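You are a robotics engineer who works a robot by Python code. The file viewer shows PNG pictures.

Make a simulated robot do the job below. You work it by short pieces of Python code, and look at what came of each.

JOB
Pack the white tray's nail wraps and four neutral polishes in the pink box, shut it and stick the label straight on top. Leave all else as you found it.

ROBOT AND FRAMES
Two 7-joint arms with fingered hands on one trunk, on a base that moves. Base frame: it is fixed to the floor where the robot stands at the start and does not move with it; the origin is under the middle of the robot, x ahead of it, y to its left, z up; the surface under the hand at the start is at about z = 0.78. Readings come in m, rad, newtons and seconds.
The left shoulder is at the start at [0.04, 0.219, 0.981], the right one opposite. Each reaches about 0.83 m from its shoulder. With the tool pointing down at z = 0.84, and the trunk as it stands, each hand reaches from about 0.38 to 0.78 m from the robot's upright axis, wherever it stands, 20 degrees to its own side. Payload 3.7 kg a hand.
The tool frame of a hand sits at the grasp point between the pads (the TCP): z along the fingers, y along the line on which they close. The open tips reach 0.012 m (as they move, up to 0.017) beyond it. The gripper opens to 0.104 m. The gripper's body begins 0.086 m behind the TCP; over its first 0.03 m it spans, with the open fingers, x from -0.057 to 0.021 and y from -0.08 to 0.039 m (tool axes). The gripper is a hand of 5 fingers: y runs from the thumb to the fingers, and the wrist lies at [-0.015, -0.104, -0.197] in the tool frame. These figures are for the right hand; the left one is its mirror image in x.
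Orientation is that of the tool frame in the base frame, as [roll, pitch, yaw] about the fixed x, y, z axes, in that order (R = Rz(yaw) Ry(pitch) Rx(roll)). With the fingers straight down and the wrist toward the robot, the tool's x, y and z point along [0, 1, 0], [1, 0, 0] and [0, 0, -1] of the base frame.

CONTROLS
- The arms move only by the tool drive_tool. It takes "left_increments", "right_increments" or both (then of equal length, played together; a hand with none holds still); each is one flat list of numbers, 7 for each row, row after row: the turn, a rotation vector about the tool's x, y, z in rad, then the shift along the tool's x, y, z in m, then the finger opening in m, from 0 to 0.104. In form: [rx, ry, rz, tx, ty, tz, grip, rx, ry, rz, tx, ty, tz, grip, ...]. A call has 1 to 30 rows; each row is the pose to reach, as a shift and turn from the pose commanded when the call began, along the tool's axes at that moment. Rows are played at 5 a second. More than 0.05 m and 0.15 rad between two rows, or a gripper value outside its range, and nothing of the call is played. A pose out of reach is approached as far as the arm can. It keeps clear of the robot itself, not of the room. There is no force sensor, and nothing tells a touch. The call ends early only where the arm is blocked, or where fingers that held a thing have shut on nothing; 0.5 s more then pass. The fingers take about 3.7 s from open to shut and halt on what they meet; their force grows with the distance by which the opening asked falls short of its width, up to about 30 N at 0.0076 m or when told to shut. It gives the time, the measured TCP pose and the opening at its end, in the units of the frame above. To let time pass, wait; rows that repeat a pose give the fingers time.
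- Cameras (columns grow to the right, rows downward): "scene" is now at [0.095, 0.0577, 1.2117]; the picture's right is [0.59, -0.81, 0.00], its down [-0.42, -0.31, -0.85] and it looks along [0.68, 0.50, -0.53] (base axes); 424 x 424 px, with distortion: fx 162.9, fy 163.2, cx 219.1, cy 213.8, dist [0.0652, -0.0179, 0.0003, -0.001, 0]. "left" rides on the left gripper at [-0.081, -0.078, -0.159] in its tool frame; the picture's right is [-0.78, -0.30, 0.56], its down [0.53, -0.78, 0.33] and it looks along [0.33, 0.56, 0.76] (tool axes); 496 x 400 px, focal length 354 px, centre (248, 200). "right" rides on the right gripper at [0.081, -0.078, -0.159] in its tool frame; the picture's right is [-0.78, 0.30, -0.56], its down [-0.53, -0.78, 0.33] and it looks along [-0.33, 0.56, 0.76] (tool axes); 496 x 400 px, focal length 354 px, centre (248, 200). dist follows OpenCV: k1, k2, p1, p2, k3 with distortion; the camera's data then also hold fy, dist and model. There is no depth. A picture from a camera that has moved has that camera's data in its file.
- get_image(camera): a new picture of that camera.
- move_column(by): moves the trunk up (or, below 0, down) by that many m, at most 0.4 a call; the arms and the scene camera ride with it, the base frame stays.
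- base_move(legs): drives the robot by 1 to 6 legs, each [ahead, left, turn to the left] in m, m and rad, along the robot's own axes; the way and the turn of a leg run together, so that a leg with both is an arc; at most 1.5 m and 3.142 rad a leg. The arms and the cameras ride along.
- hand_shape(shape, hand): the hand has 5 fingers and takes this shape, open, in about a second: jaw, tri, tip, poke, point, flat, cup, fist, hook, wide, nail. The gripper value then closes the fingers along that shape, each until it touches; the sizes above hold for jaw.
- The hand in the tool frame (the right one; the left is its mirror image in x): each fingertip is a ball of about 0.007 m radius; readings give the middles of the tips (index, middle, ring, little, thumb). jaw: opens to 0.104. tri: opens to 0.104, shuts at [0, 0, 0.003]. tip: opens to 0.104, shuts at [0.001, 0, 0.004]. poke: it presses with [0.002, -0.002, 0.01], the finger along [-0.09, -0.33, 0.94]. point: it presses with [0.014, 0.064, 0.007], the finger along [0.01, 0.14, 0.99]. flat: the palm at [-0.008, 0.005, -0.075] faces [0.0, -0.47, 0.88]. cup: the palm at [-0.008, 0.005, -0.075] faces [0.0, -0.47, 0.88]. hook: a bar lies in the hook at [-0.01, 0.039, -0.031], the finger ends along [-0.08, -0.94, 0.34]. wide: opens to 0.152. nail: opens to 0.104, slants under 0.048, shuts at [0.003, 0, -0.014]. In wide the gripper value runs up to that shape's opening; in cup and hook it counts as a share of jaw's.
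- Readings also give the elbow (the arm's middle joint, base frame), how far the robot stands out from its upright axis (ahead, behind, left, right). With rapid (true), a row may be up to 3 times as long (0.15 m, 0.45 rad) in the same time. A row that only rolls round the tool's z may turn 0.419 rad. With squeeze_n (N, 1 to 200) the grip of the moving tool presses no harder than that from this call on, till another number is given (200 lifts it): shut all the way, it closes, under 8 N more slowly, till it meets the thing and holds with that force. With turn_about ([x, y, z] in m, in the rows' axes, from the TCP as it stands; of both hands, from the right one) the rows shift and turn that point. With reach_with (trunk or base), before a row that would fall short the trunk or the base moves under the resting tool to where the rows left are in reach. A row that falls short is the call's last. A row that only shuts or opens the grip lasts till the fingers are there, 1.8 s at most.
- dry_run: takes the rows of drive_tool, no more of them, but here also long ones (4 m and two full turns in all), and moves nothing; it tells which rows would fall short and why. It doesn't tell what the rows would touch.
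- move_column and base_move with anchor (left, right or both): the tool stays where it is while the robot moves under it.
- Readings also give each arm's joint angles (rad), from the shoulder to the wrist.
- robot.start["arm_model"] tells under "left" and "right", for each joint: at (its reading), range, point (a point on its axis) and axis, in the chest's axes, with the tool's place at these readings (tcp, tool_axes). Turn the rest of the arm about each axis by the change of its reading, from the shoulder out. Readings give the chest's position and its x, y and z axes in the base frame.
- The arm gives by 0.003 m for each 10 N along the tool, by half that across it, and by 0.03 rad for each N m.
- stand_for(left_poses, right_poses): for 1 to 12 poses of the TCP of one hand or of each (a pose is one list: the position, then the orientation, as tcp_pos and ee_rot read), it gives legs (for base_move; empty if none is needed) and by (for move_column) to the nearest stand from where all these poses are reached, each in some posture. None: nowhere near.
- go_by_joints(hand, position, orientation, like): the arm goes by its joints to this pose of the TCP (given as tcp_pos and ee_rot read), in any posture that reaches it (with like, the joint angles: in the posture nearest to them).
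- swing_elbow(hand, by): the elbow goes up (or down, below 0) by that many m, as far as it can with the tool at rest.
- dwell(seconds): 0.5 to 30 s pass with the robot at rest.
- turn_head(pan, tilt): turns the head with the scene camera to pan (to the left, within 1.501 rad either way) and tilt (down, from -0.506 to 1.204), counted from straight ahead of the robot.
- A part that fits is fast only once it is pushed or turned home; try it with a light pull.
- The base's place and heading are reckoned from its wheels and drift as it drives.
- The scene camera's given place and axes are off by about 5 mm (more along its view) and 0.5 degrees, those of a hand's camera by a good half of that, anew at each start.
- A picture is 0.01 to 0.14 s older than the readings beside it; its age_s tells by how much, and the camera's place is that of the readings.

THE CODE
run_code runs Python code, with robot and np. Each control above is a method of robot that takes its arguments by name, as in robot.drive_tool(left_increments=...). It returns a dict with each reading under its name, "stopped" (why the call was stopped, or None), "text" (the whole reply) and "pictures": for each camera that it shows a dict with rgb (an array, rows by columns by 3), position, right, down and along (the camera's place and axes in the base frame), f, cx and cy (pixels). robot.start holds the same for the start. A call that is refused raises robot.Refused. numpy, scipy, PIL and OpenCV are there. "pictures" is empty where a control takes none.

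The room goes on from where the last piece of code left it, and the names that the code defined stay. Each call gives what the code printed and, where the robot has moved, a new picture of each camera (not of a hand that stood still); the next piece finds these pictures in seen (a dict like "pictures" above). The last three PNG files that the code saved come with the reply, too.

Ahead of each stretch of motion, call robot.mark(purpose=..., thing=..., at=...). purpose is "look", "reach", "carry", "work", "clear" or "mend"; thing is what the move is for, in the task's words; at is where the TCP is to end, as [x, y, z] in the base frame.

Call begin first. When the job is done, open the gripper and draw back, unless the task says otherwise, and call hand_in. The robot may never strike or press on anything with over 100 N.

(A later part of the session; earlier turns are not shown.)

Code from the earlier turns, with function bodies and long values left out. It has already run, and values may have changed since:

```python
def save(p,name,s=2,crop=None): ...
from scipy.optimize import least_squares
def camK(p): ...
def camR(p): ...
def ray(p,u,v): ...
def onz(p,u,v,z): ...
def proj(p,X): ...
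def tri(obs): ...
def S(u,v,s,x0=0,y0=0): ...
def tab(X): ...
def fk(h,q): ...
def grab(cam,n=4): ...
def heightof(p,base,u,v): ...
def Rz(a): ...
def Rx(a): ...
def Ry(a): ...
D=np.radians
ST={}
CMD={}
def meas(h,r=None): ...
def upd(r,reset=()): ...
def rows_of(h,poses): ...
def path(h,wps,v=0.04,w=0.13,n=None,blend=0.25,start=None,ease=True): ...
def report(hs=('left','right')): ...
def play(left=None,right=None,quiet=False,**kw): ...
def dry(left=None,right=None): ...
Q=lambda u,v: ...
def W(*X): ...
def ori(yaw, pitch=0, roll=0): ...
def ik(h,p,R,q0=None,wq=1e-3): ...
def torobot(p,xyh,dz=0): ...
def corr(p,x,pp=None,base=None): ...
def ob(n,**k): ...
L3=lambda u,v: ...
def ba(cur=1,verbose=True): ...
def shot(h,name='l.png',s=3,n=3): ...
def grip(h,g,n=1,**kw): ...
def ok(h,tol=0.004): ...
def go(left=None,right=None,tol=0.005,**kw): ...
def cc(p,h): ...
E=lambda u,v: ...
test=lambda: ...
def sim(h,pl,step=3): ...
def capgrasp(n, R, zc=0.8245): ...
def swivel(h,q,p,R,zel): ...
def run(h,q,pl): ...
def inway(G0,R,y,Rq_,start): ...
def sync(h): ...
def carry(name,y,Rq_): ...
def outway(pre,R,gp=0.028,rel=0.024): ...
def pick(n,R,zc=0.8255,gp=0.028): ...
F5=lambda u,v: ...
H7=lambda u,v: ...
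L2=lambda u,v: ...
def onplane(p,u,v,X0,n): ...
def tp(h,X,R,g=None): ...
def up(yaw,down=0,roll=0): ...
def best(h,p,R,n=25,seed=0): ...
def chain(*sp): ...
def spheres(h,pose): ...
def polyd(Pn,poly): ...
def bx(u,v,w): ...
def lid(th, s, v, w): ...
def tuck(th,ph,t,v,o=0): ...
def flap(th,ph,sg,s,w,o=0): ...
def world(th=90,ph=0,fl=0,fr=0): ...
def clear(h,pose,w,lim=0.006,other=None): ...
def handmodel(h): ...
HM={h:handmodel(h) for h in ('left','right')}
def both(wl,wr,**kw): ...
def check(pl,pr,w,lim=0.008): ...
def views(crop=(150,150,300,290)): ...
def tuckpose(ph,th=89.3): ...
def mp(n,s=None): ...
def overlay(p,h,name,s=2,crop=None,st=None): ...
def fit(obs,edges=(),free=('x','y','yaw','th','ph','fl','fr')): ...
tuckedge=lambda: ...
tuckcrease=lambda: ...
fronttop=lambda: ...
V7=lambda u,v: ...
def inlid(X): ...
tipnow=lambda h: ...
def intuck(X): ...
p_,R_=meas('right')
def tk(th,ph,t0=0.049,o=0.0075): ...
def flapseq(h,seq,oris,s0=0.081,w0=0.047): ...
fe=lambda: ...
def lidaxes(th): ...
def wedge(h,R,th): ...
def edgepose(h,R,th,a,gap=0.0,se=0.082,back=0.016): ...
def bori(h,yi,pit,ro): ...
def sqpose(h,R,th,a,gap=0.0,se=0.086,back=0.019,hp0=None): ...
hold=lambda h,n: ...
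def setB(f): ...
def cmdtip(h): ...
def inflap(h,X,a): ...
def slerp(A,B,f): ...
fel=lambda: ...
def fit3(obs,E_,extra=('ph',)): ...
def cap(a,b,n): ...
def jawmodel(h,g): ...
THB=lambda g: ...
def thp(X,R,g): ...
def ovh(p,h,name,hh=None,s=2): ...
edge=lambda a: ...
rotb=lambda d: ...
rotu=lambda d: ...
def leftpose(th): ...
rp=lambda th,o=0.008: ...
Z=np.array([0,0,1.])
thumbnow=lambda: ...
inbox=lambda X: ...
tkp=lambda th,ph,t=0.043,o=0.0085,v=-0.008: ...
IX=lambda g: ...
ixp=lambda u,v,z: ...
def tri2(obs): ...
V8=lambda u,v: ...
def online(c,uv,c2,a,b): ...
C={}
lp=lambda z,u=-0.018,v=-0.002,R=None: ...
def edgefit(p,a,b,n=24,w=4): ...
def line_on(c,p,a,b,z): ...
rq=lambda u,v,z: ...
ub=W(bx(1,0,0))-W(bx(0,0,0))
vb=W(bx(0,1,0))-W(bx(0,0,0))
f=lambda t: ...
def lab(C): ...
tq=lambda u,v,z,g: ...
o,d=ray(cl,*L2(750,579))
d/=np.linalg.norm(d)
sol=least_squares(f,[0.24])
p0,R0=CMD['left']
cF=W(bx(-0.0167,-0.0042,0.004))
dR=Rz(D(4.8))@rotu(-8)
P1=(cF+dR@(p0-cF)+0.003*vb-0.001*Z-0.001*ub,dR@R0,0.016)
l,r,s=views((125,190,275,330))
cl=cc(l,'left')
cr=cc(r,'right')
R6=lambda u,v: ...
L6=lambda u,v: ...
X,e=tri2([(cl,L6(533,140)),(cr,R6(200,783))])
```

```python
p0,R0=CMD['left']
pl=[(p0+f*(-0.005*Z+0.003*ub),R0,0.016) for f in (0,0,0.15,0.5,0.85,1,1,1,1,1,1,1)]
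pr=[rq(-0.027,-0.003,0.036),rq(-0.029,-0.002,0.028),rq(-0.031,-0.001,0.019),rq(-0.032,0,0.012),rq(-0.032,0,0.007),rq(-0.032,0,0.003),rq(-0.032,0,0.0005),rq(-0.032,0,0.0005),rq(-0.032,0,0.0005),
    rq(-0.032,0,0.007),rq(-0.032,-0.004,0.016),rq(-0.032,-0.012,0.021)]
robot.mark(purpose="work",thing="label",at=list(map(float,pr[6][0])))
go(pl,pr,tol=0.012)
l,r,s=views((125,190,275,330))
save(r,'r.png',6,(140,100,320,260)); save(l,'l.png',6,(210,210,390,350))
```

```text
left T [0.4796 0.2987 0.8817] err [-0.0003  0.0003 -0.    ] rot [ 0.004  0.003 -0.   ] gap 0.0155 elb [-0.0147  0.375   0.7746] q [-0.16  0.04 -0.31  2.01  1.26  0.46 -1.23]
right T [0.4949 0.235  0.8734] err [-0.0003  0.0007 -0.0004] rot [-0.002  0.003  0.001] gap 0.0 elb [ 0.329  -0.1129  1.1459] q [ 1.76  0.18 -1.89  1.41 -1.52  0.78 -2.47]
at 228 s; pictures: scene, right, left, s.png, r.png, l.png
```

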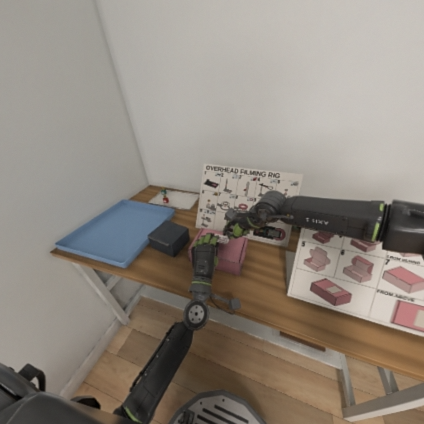

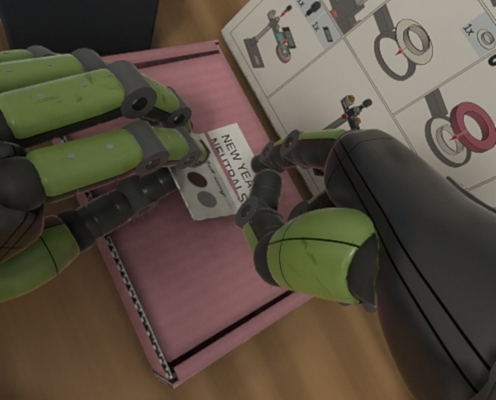

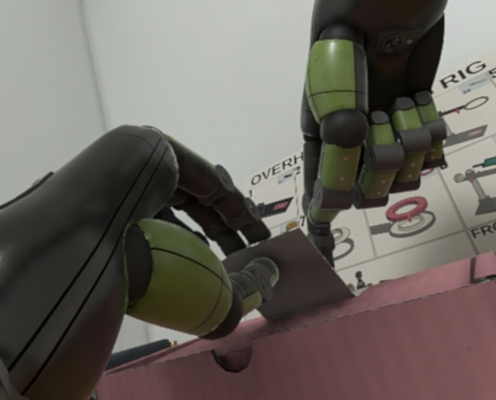

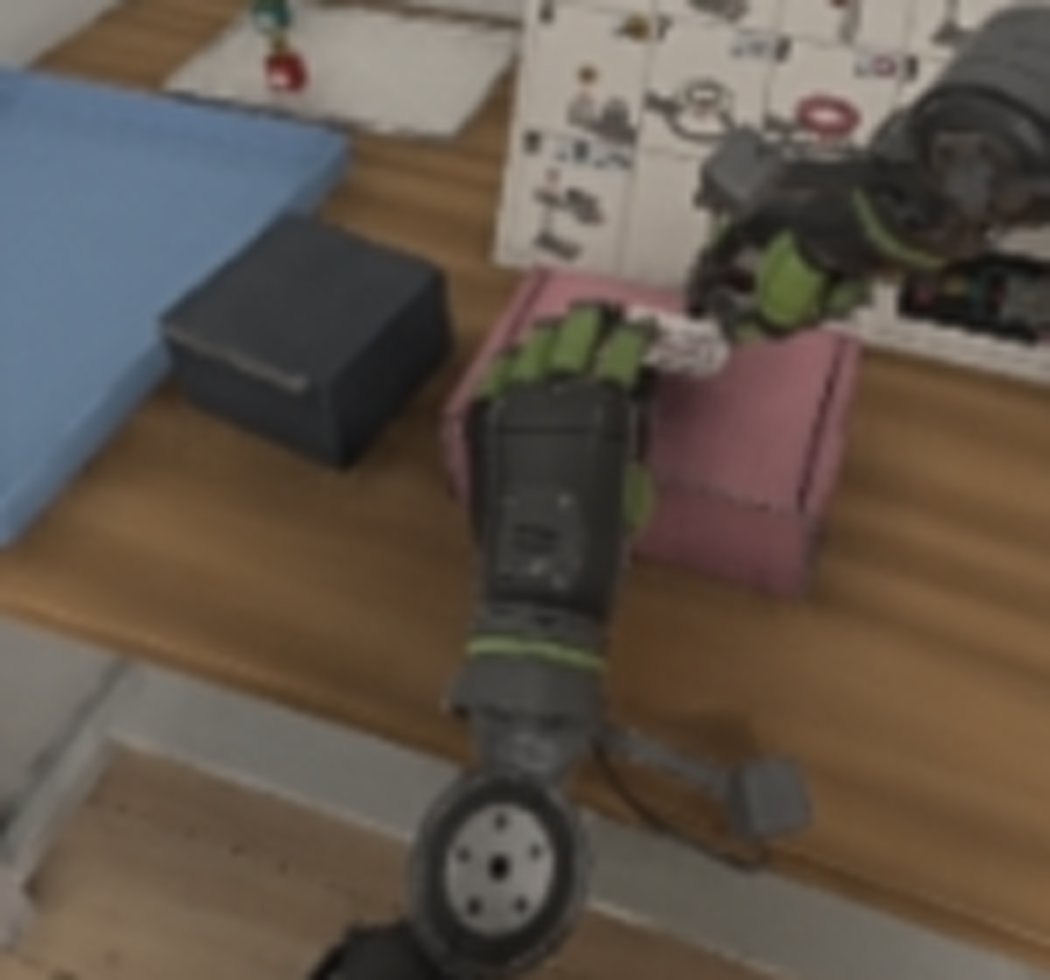

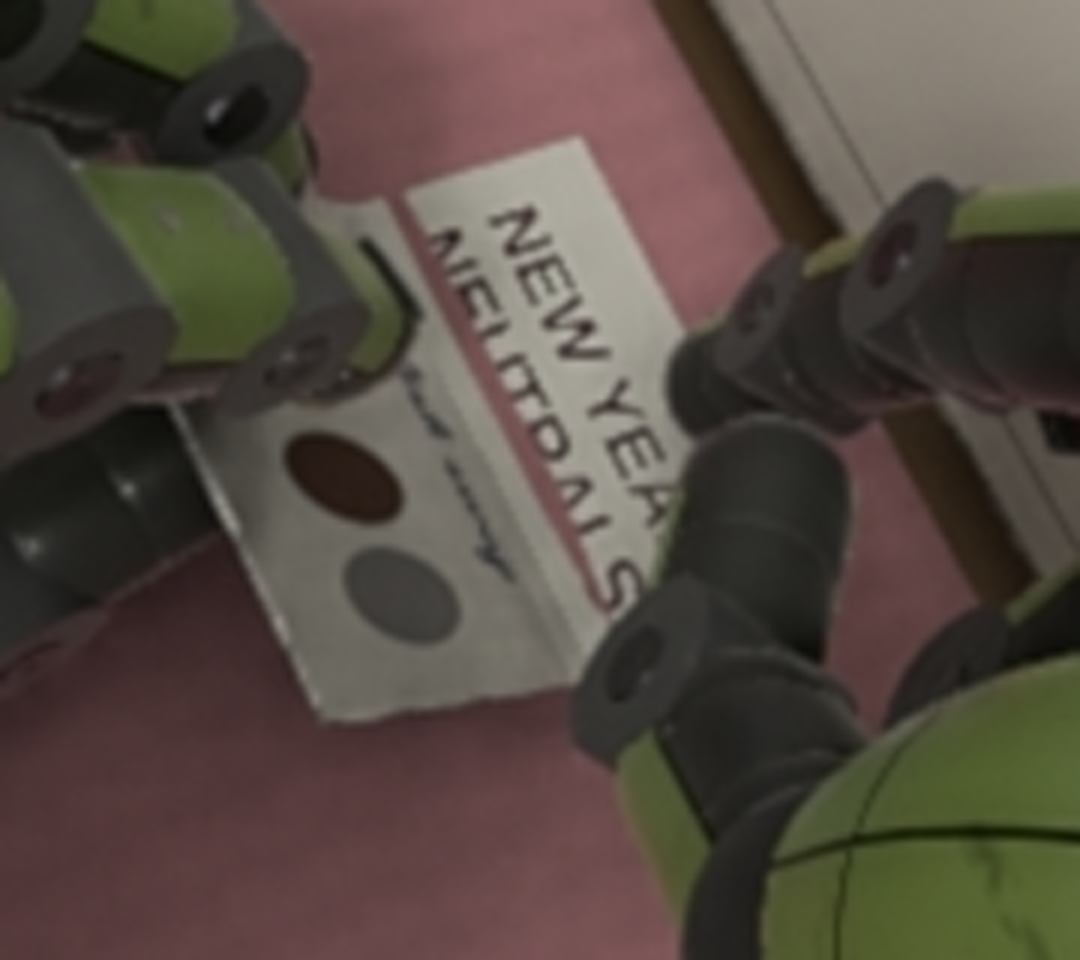

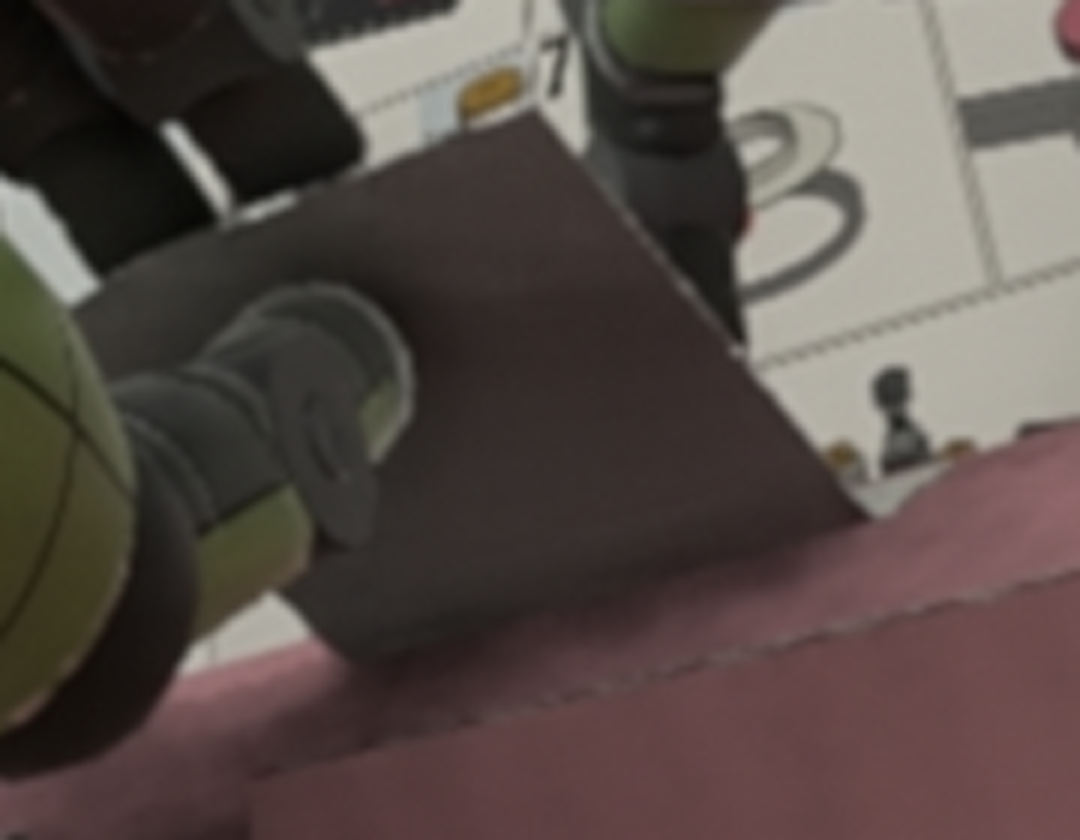

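```python
cl=cc(l,'left'); cr=cc(r,'right')
R6=lambda u,v:np.array([140+(u+.5)/6-.5,100+(v+.5)/6-.5])
a1=line_on(cr,r,R6(592,158),R6(675,315),0.8505); a2=line_on(cr,r,L2(448,112),L2(538,268),0.851); print('label far',a1,'back',a2)
assert abs(a1[2]-a2[2])<3.5
p0,R0=CMD['left']
pr=[rq(-0.036,-0.008,0.017),rq(-0.039,-0.004,0.010),rq(-0.040,-0.003,0.004),rq(-0.040,-0.003,0.0005)]; pr+=[pr[-1]]*6
pl=hold('left',5)+[(p0-d*ub,R0,0.016) for d in (0.002,0.005,0.009,0.013,0.016)]
robot.mark(purpose="clear",thing="label",at=list(map(float,p0-0.06*ub)))
go(pl,pr,tol=0.014)
l,r,s=views((125,190,275,330)); print(ST['left_fingertips'])
```

```text
label far (array([-0.0199,  0.0271,  0.002 ]), array([-0.02  ,  0.0053,  0.002 ]), np.float64(-0.24)) back (array([-0.0018,  0.0849,  0.0025]), array([-0.0017,  0.014 ,  0.0025]), np.float64(0.07))
left T [0.4619 0.2995 0.8819] err [-0.0021  0.0007  0.0002] rot [0.003 0.003 0.001] gap 0.0145 elb [-0.0121  0.4162  0.7767] q [-0.16  0.18 -0.42  2.05  1.38  0.61 -1.29]
right T [0.4885 0.2435 0.8581] err [0.0011 0.0001 0.0048] rot [ 0.016 -0.004  0.002] gap 0.0961 elb [ 0.3312 -0.1051  1.1343] q [ 1.74  0.16 -1.92  1.43 -1.57  0.74 -2.41]
[[-0.0059, 0.0139, 0.0041], [0.0102, 0.0146, 0.0041], [0.0266, 0.0101, 0.0007], [0.0431, 0.012, -0.0125], [-0.0014, -0.0066, -0.0001]]
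at 231 s; pictures: scene, right, left, l.png, r.png, s.png
```

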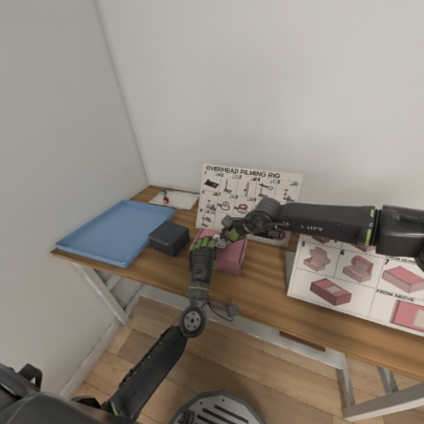

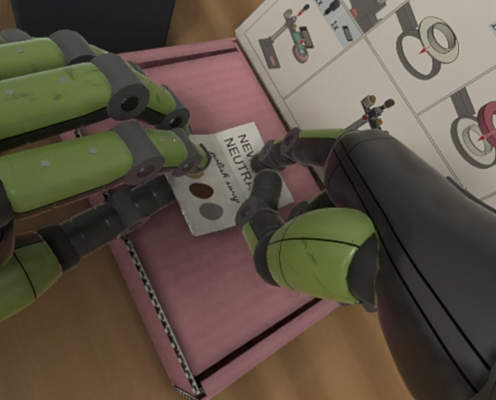

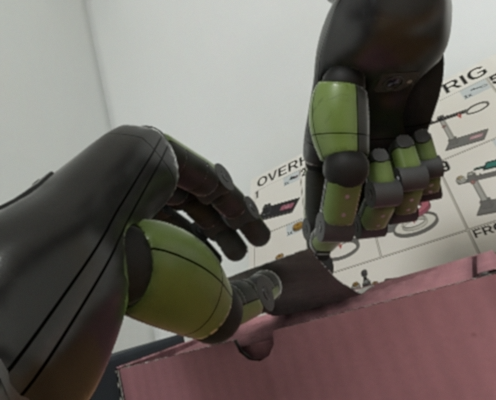

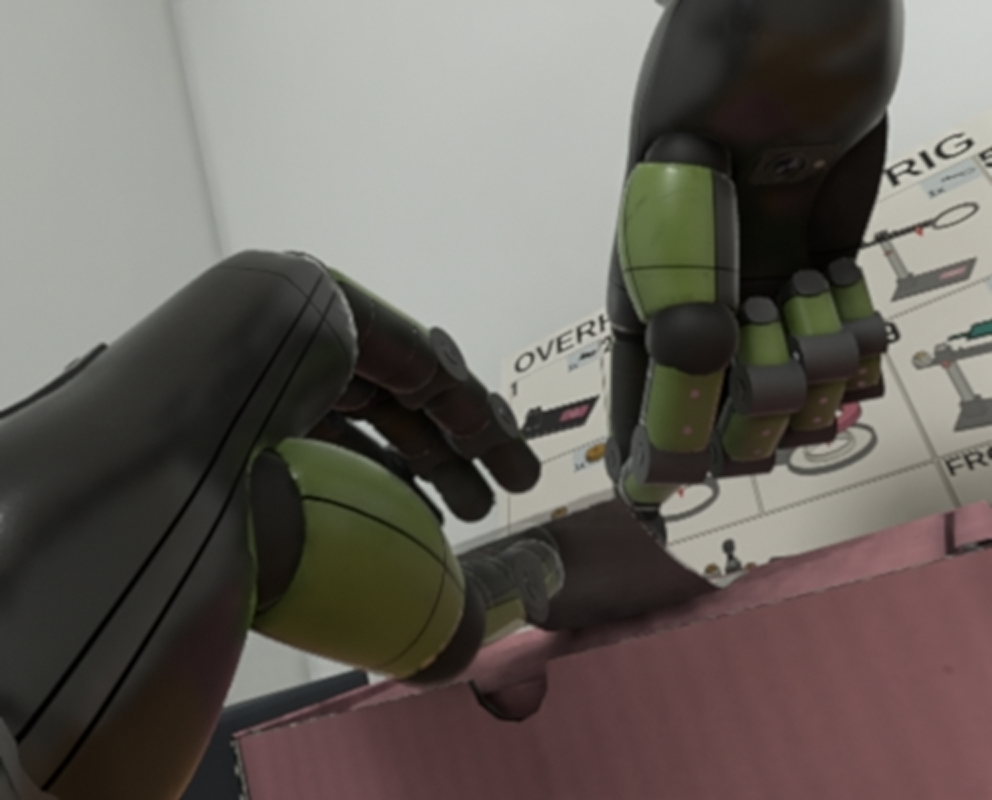

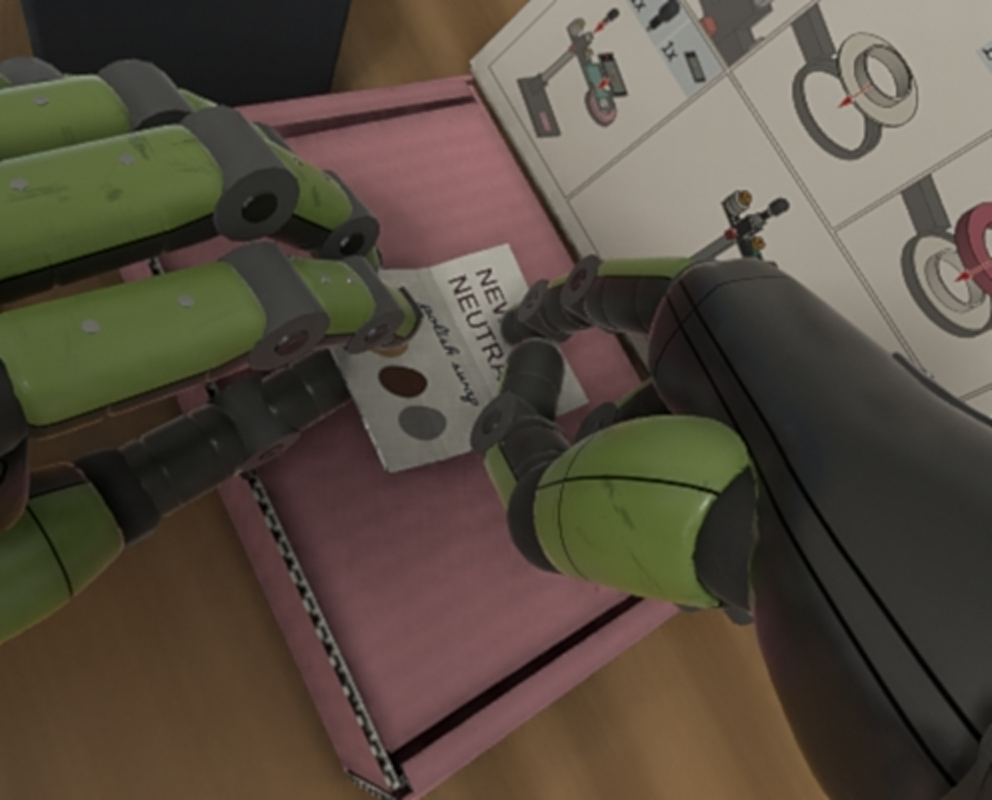

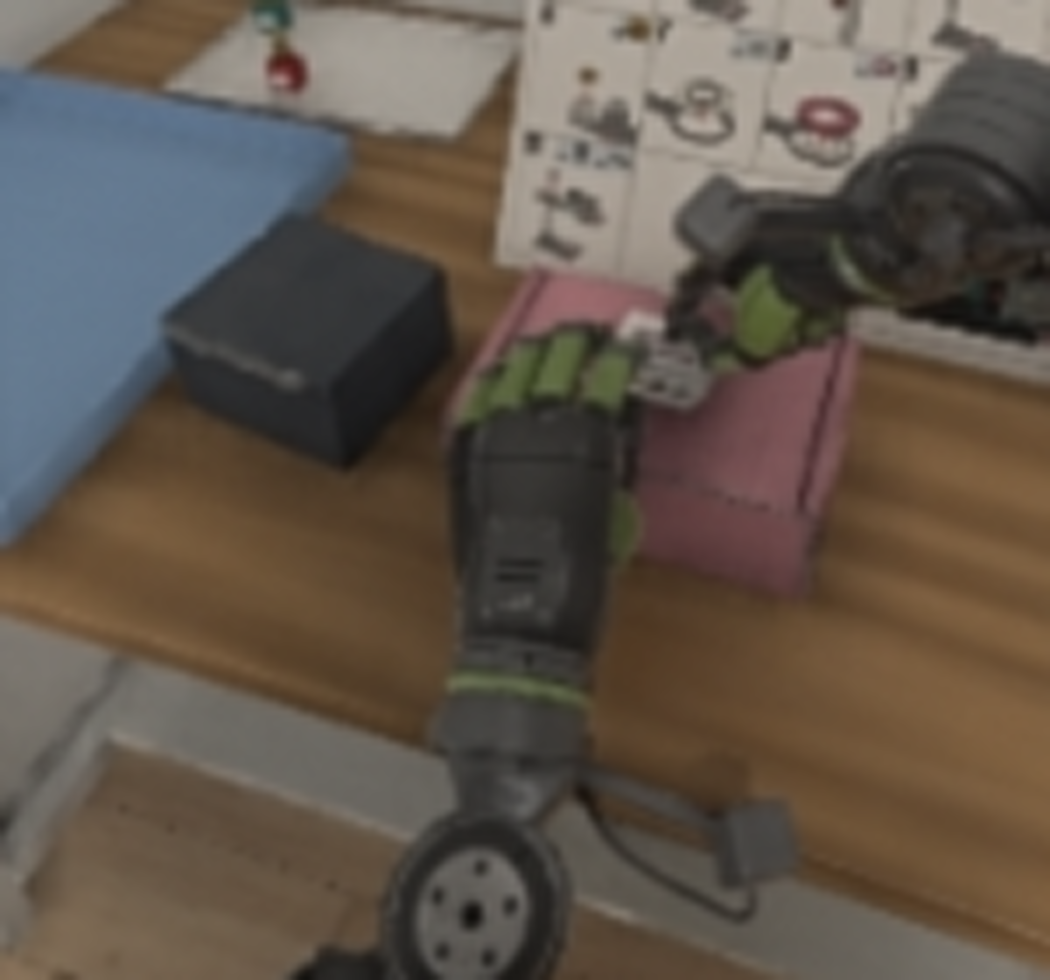

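```python
p0,R0=CMD['left']
zl=lambda u:0.0090+0.042*u   # fingertip centre when it just touches the lid
def dab(u,v,up=0.007,d=0.007): return [rq(u,v,zl(u)+up),rq(u,v,zl(u)-0.001),rq(u,v,zl(u)-d),rq(u,v,zl(u)-d),rq(u,v,zl(u)-d),rq(u,v,zl(u)+0.003)]
pr=hold('right',3)+[rq(-0.040,-0.003,0.010),rq(-0.050,-0.001,0.020)]+dab(-0.064,0,0.010)+[rq(-0.078,0,0.018)]+dab(-0.094,0,0.010)+[rq(-0.090,-0.010,0.022)]
pl=path('left',[(p0-0.035*ub,R0,0.022),(p0-0.075*ub+0.03*vb+0.025*Z,slerp(R0,ori(-8,65,0),0.8),0.04)],n=8); pl+=[pl[-1]]*(len(pr)-8)
robot.mark(purpose="work",thing="label",at=list(map(float,rq(-0.094,0,0.003)[0])))
go(pl,pr,tol=0.014)
l,r,s=views((125,190,275,330))
```

```text
left T [0.389  0.3316 0.9057] err [-0.0006  0.0012 -0.001 ] rot [ 0.002  0.001 -0.001] gap 0.0388 elb [-0.0763  0.518   0.8274] q [-0.42  0.52 -0.28  2.43  1.9   0.48 -1.66]
right T [0.4376 0.2376 0.8752] err [0.0003 0.0001 0.0004] rot [-0.001  0.004  0.001] gap 0.0 elb [ 0.3213 -0.1216  1.1646] q [ 1.84  0.21 -1.94  1.66 -1.65  0.75 -2.2 ]
at 235 s; pictures: scene, right, left, l.png, r.png, s.png
```

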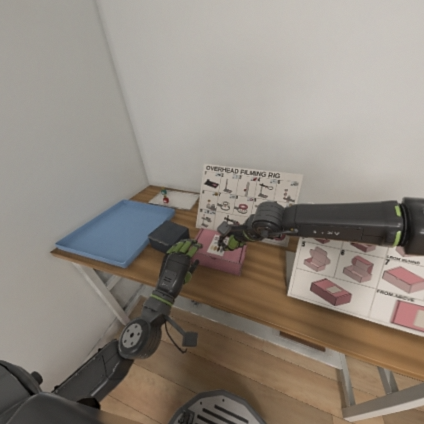

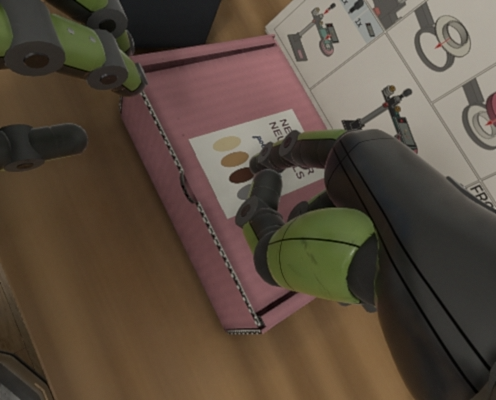

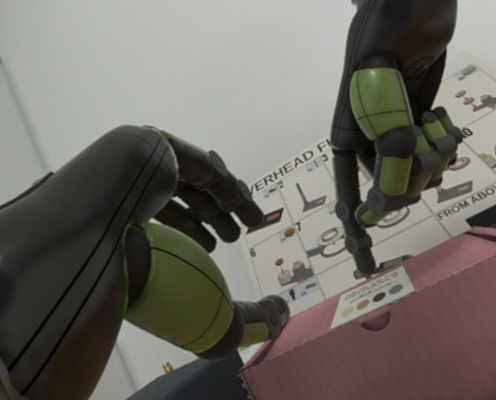

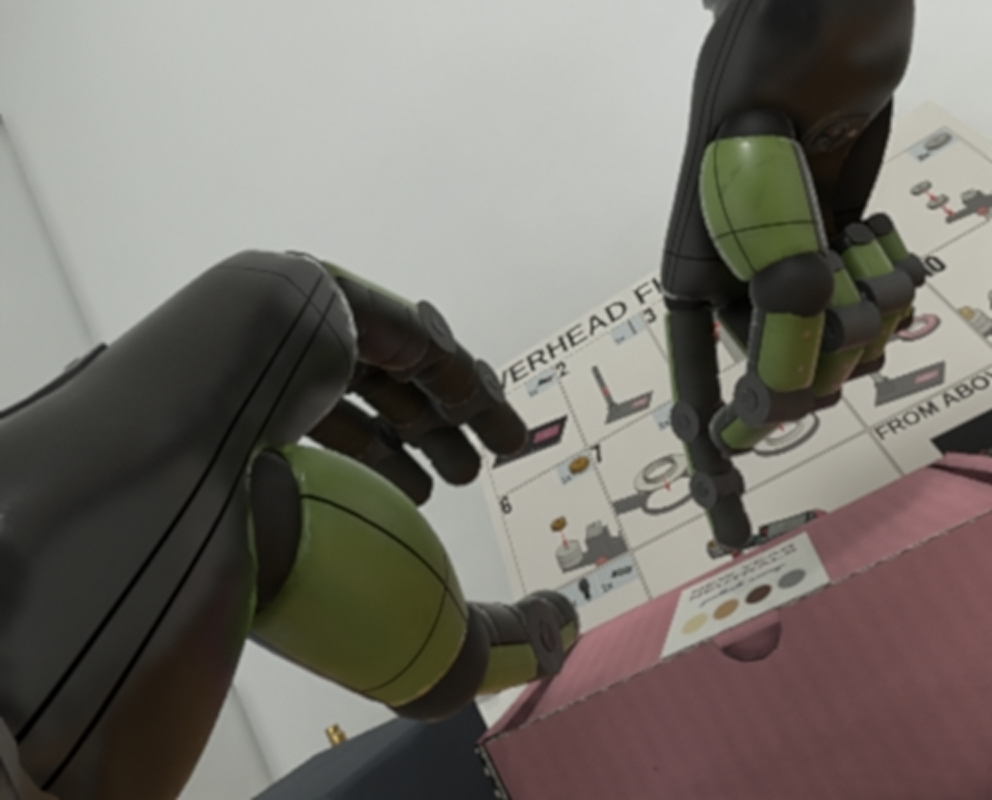

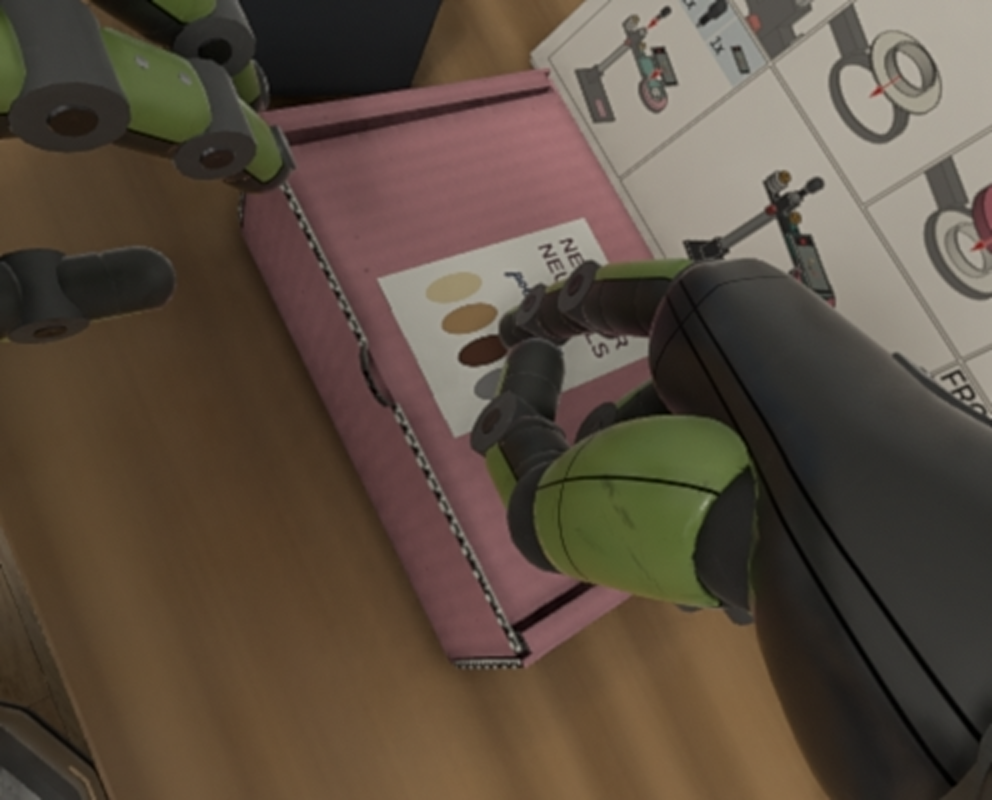

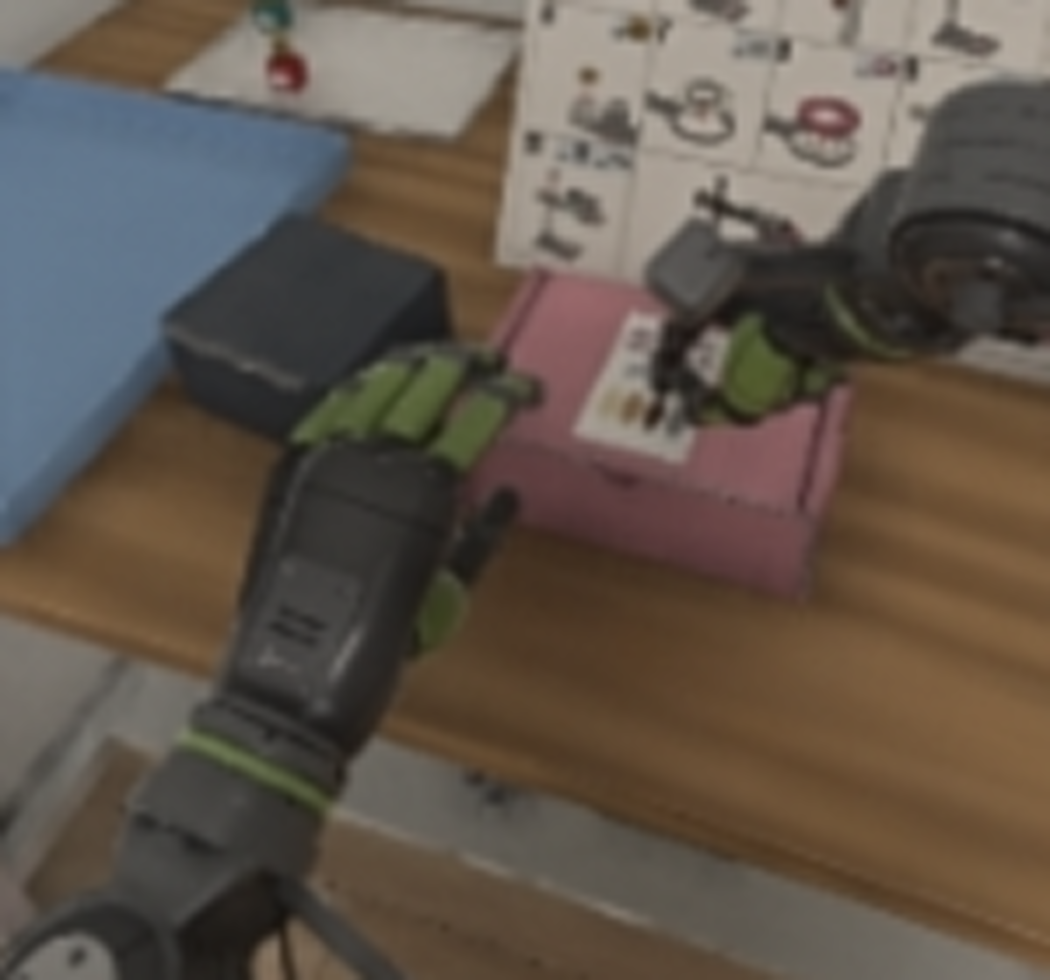

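```python
spots=[(-0.095,-0.020),(-0.064,-0.020),(-0.034,-0.020),(-0.034,0.020),(-0.064,0.020),(-0.095,0.020)]
pr=[rq(-0.094,-0.018,0.014)]
for i,(u,v) in enumerate(spots):
    pr+=[rq(u,v,zl(u)+0.002),rq(u,v,zl(u)-0.006),rq(u,v,zl(u)-0.007),rq(u,v,zl(u)-0.007),rq(u,v,zl(u)+0.003)]
    if i<5: n_=spots[i+1]; pr+=[rq((u+n_[0])/2,(v+n_[1])/2,0.015)]
robot.mark(purpose="work",thing="label",at=list(map(float,pr[-2][0])))
go(right=pr[:19],tol=0.014)
go(right=pr[19:]+[rq(-0.093,0.016,0.022),rq(-0.085,0.005,0.040)],tol=0.014)
l,r,s=views((125,190,275,330))
```

```text
right T [0.4936 0.2462 0.8684] err [ 0.0002 -0.0001  0.0006] rot [-0.002  0.005  0.001] gap 0.0959 elb [ 0.328  -0.1019  1.1415] q [ 1.75  0.14 -1.9   1.39 -1.52  0.77 -2.46]
right T [0.4425 0.2531 0.8937] err [-0.0001  0.0007  0.0009] rot [-0.001  0.004  0.001] gap 0.0 elb [ 0.3255 -0.1085  1.177 ] q [ 1.87  0.17 -1.92  1.6  -1.58  0.78 -2.24]
at 244 s; pictures: scene, right, l.png, r.png, s.png
```

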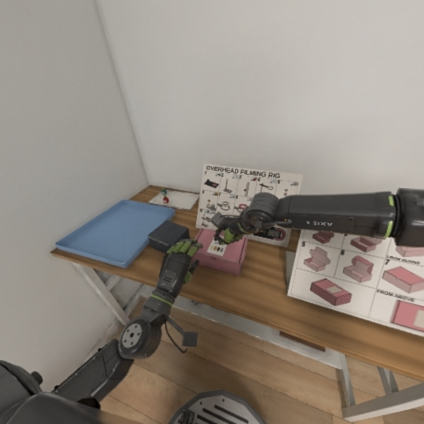

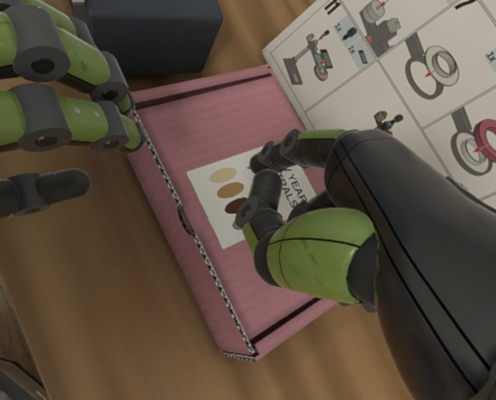

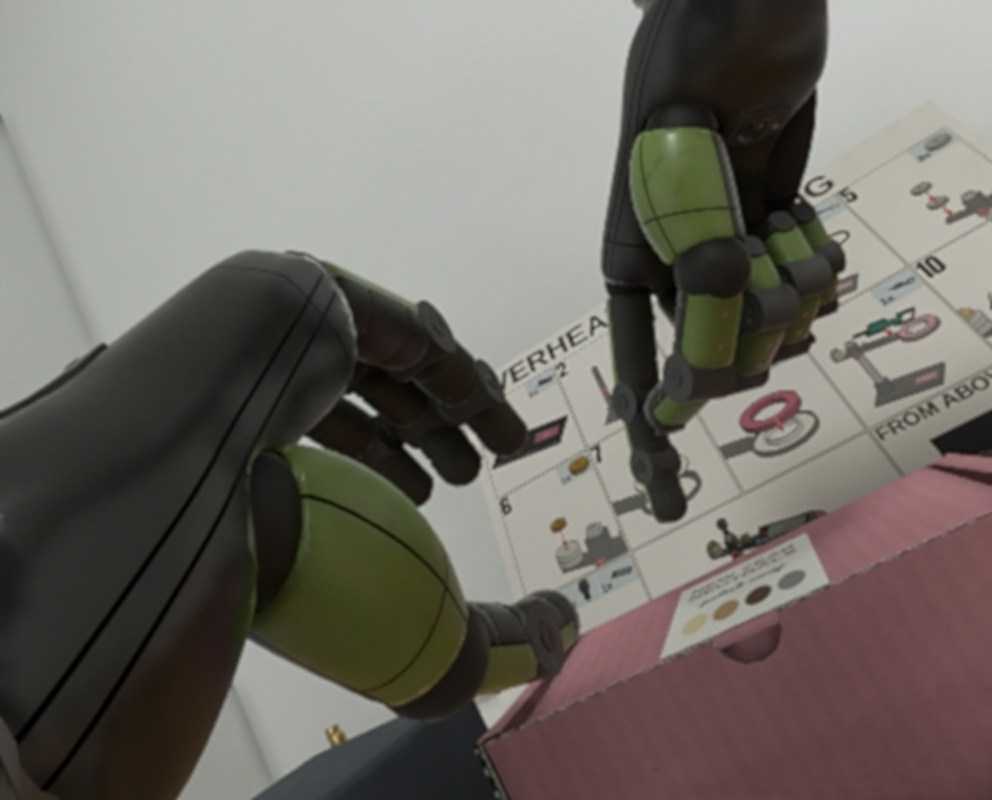

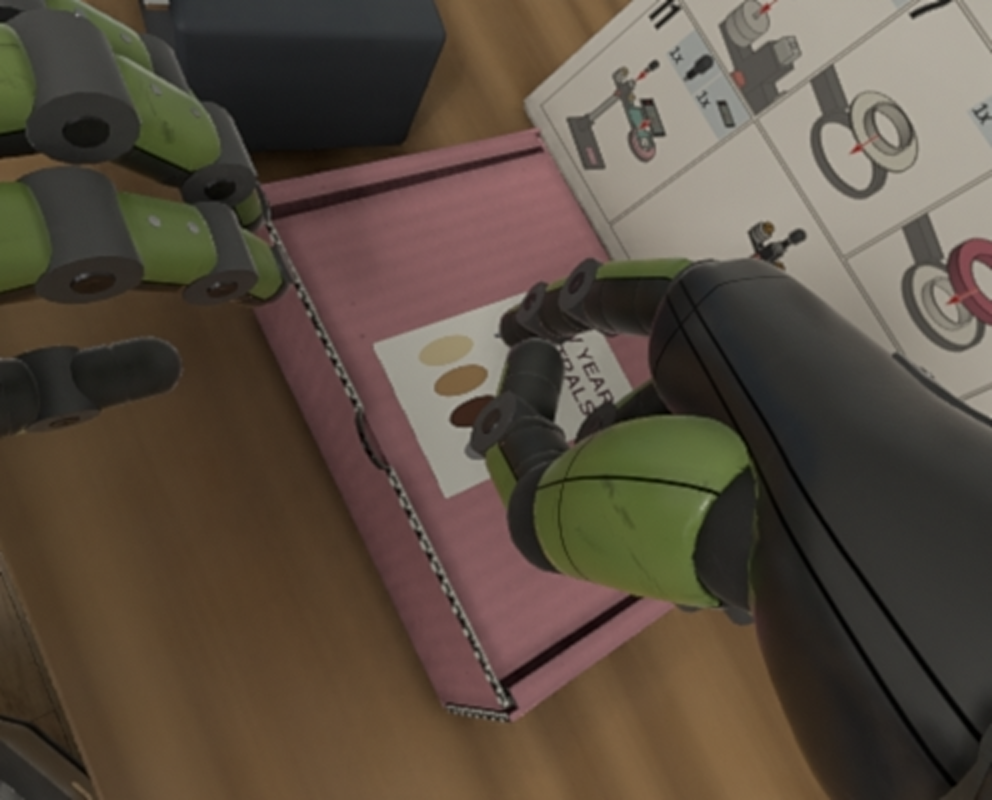

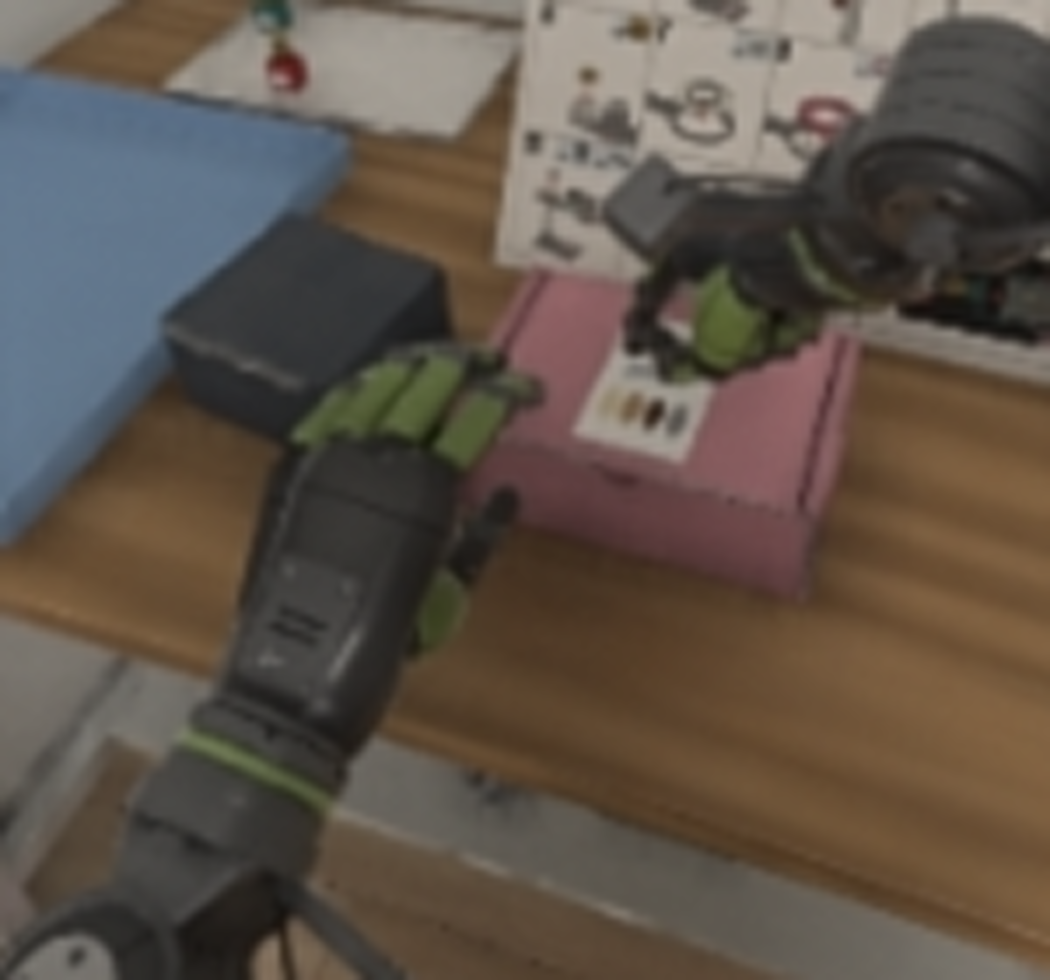

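```python
pl=path('left',[(W(0.375,0.50,0.985),ori(-5,58,0),0.104)],n=12)
pr=path('right',[tp('right',bx(-0.085,-0.085,0.165),bori('right',25,-4,5))],n=12)
HM['left']=jawmodel('left',0.104); check(pl,pr,world(0,90,89,89),0.025)
robot.mark(purpose="clear",thing="pink box",at=list(map(float,pr[-1][0])))
go(pl,pr,tol=0.01)
r=grab('right'); s=grab('scene'); save(r,'r.png',3); save(s,'s.png',4,(40,130,424,340))
p_=robot.start['pictures']['scene']; save(p_,'l.png',2)
```

```text
Traceback (most recent call last):
  File "code152", line 5, in <module>
    go(pl,pr,tol=0.01)
    ~~^^^^^^^^^^^^^^^^
  File "code23", line 14, in go
    if 'fall short' in t: raise RuntimeError(t)
                          ^^^^^^^^^^^^^^^^^^^^^
RuntimeError: left hand would fall short: row 5, 6, 7, 8, 9, 10, 11 (row 5: joint 4 at its end (1 is at the shoulder); short by 0.019 m and 0.017 rad; another posture of the arm reaches the last pose; with reach_with the robot looks for a place from which the rows are in reach)
left fingertips at the last pose, as now bent (base frame): [[0.271, 0.568, 1.006], [0.269, 0.585, 1.006], [0.264, 0.601, 1.008], [0.252, 0.614, 1.016], [0.241, 0.57, 0.961]]
right fingertips at the last pose, as now bent (base frame): [[0.422, 0.315, 1.014], [0.386, 0.252, 1.073], [0.393, 0.238, 1.078], [0.401, 0.229, 1.081], [0.396, 0.297, 1.043]]
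at 244 s; pictures: scene
```

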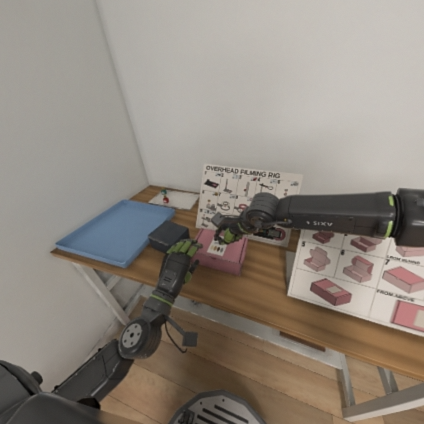

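```python
for tg,o in [((0.42,0.53,0.965),(-10,66,0)),((0.44,0.53,0.975),(-12,66,0)),((0.46,0.53,0.985),(-12,68,0))]:
    pl=path('left',[(W(*tg),ori(*o),0.104)],n=12)
    if 'fall short' not in dry(pl,pr): break
check(pl,pr,world(0,90,89,89),0.02)
go(pl,pr,tol=0.01)
r=grab('right'); s=grab('scene'); save(r,'r.png',3); save(s,'s.png',4,(40,130,424,340))
p_=robot.start['pictures']['scene']; save(p_,'l.png',2)
```

```text
every row is in reach
left fingertips at the last pose, as now bent (base frame): [[0.305, 0.606, 0.989], [0.304, 0.623, 0.989], [0.301, 0.639, 0.99], [0.289, 0.653, 0.997], [0.282, 0.611, 0.94]]
right fingertips at the last pose, as now bent (base frame): [[0.422, 0.315, 1.014], [0.386, 0.252, 1.073], [0.393, 0.238, 1.078], [0.401, 0.229, 1.081], [0.396, 0.297, 1.043]]
left T [0.4207 0.5298 0.9637] err [ 0.0007 -0.0002 -0.0013] rot [-0.001 -0.005  0.001] gap 0.098 elb [-0.0814  0.5778  0.8822] q [-0.53  0.72  0.56  2.19  2.11 -0.12 -1.19]
right T [0.4295 0.1736 1.0162] err [-0.0002 -0.0005 -0.0005] rot [-0.006  0.003  0.002] gap 0.0 elb [ 0.2678 -0.1684  1.26  ] q [ 2.19  0.36 -1.87  1.82 -1.48  1.01 -2.04]
at 252 s; pictures: scene, right, left, r.png, s.png, l.png
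```

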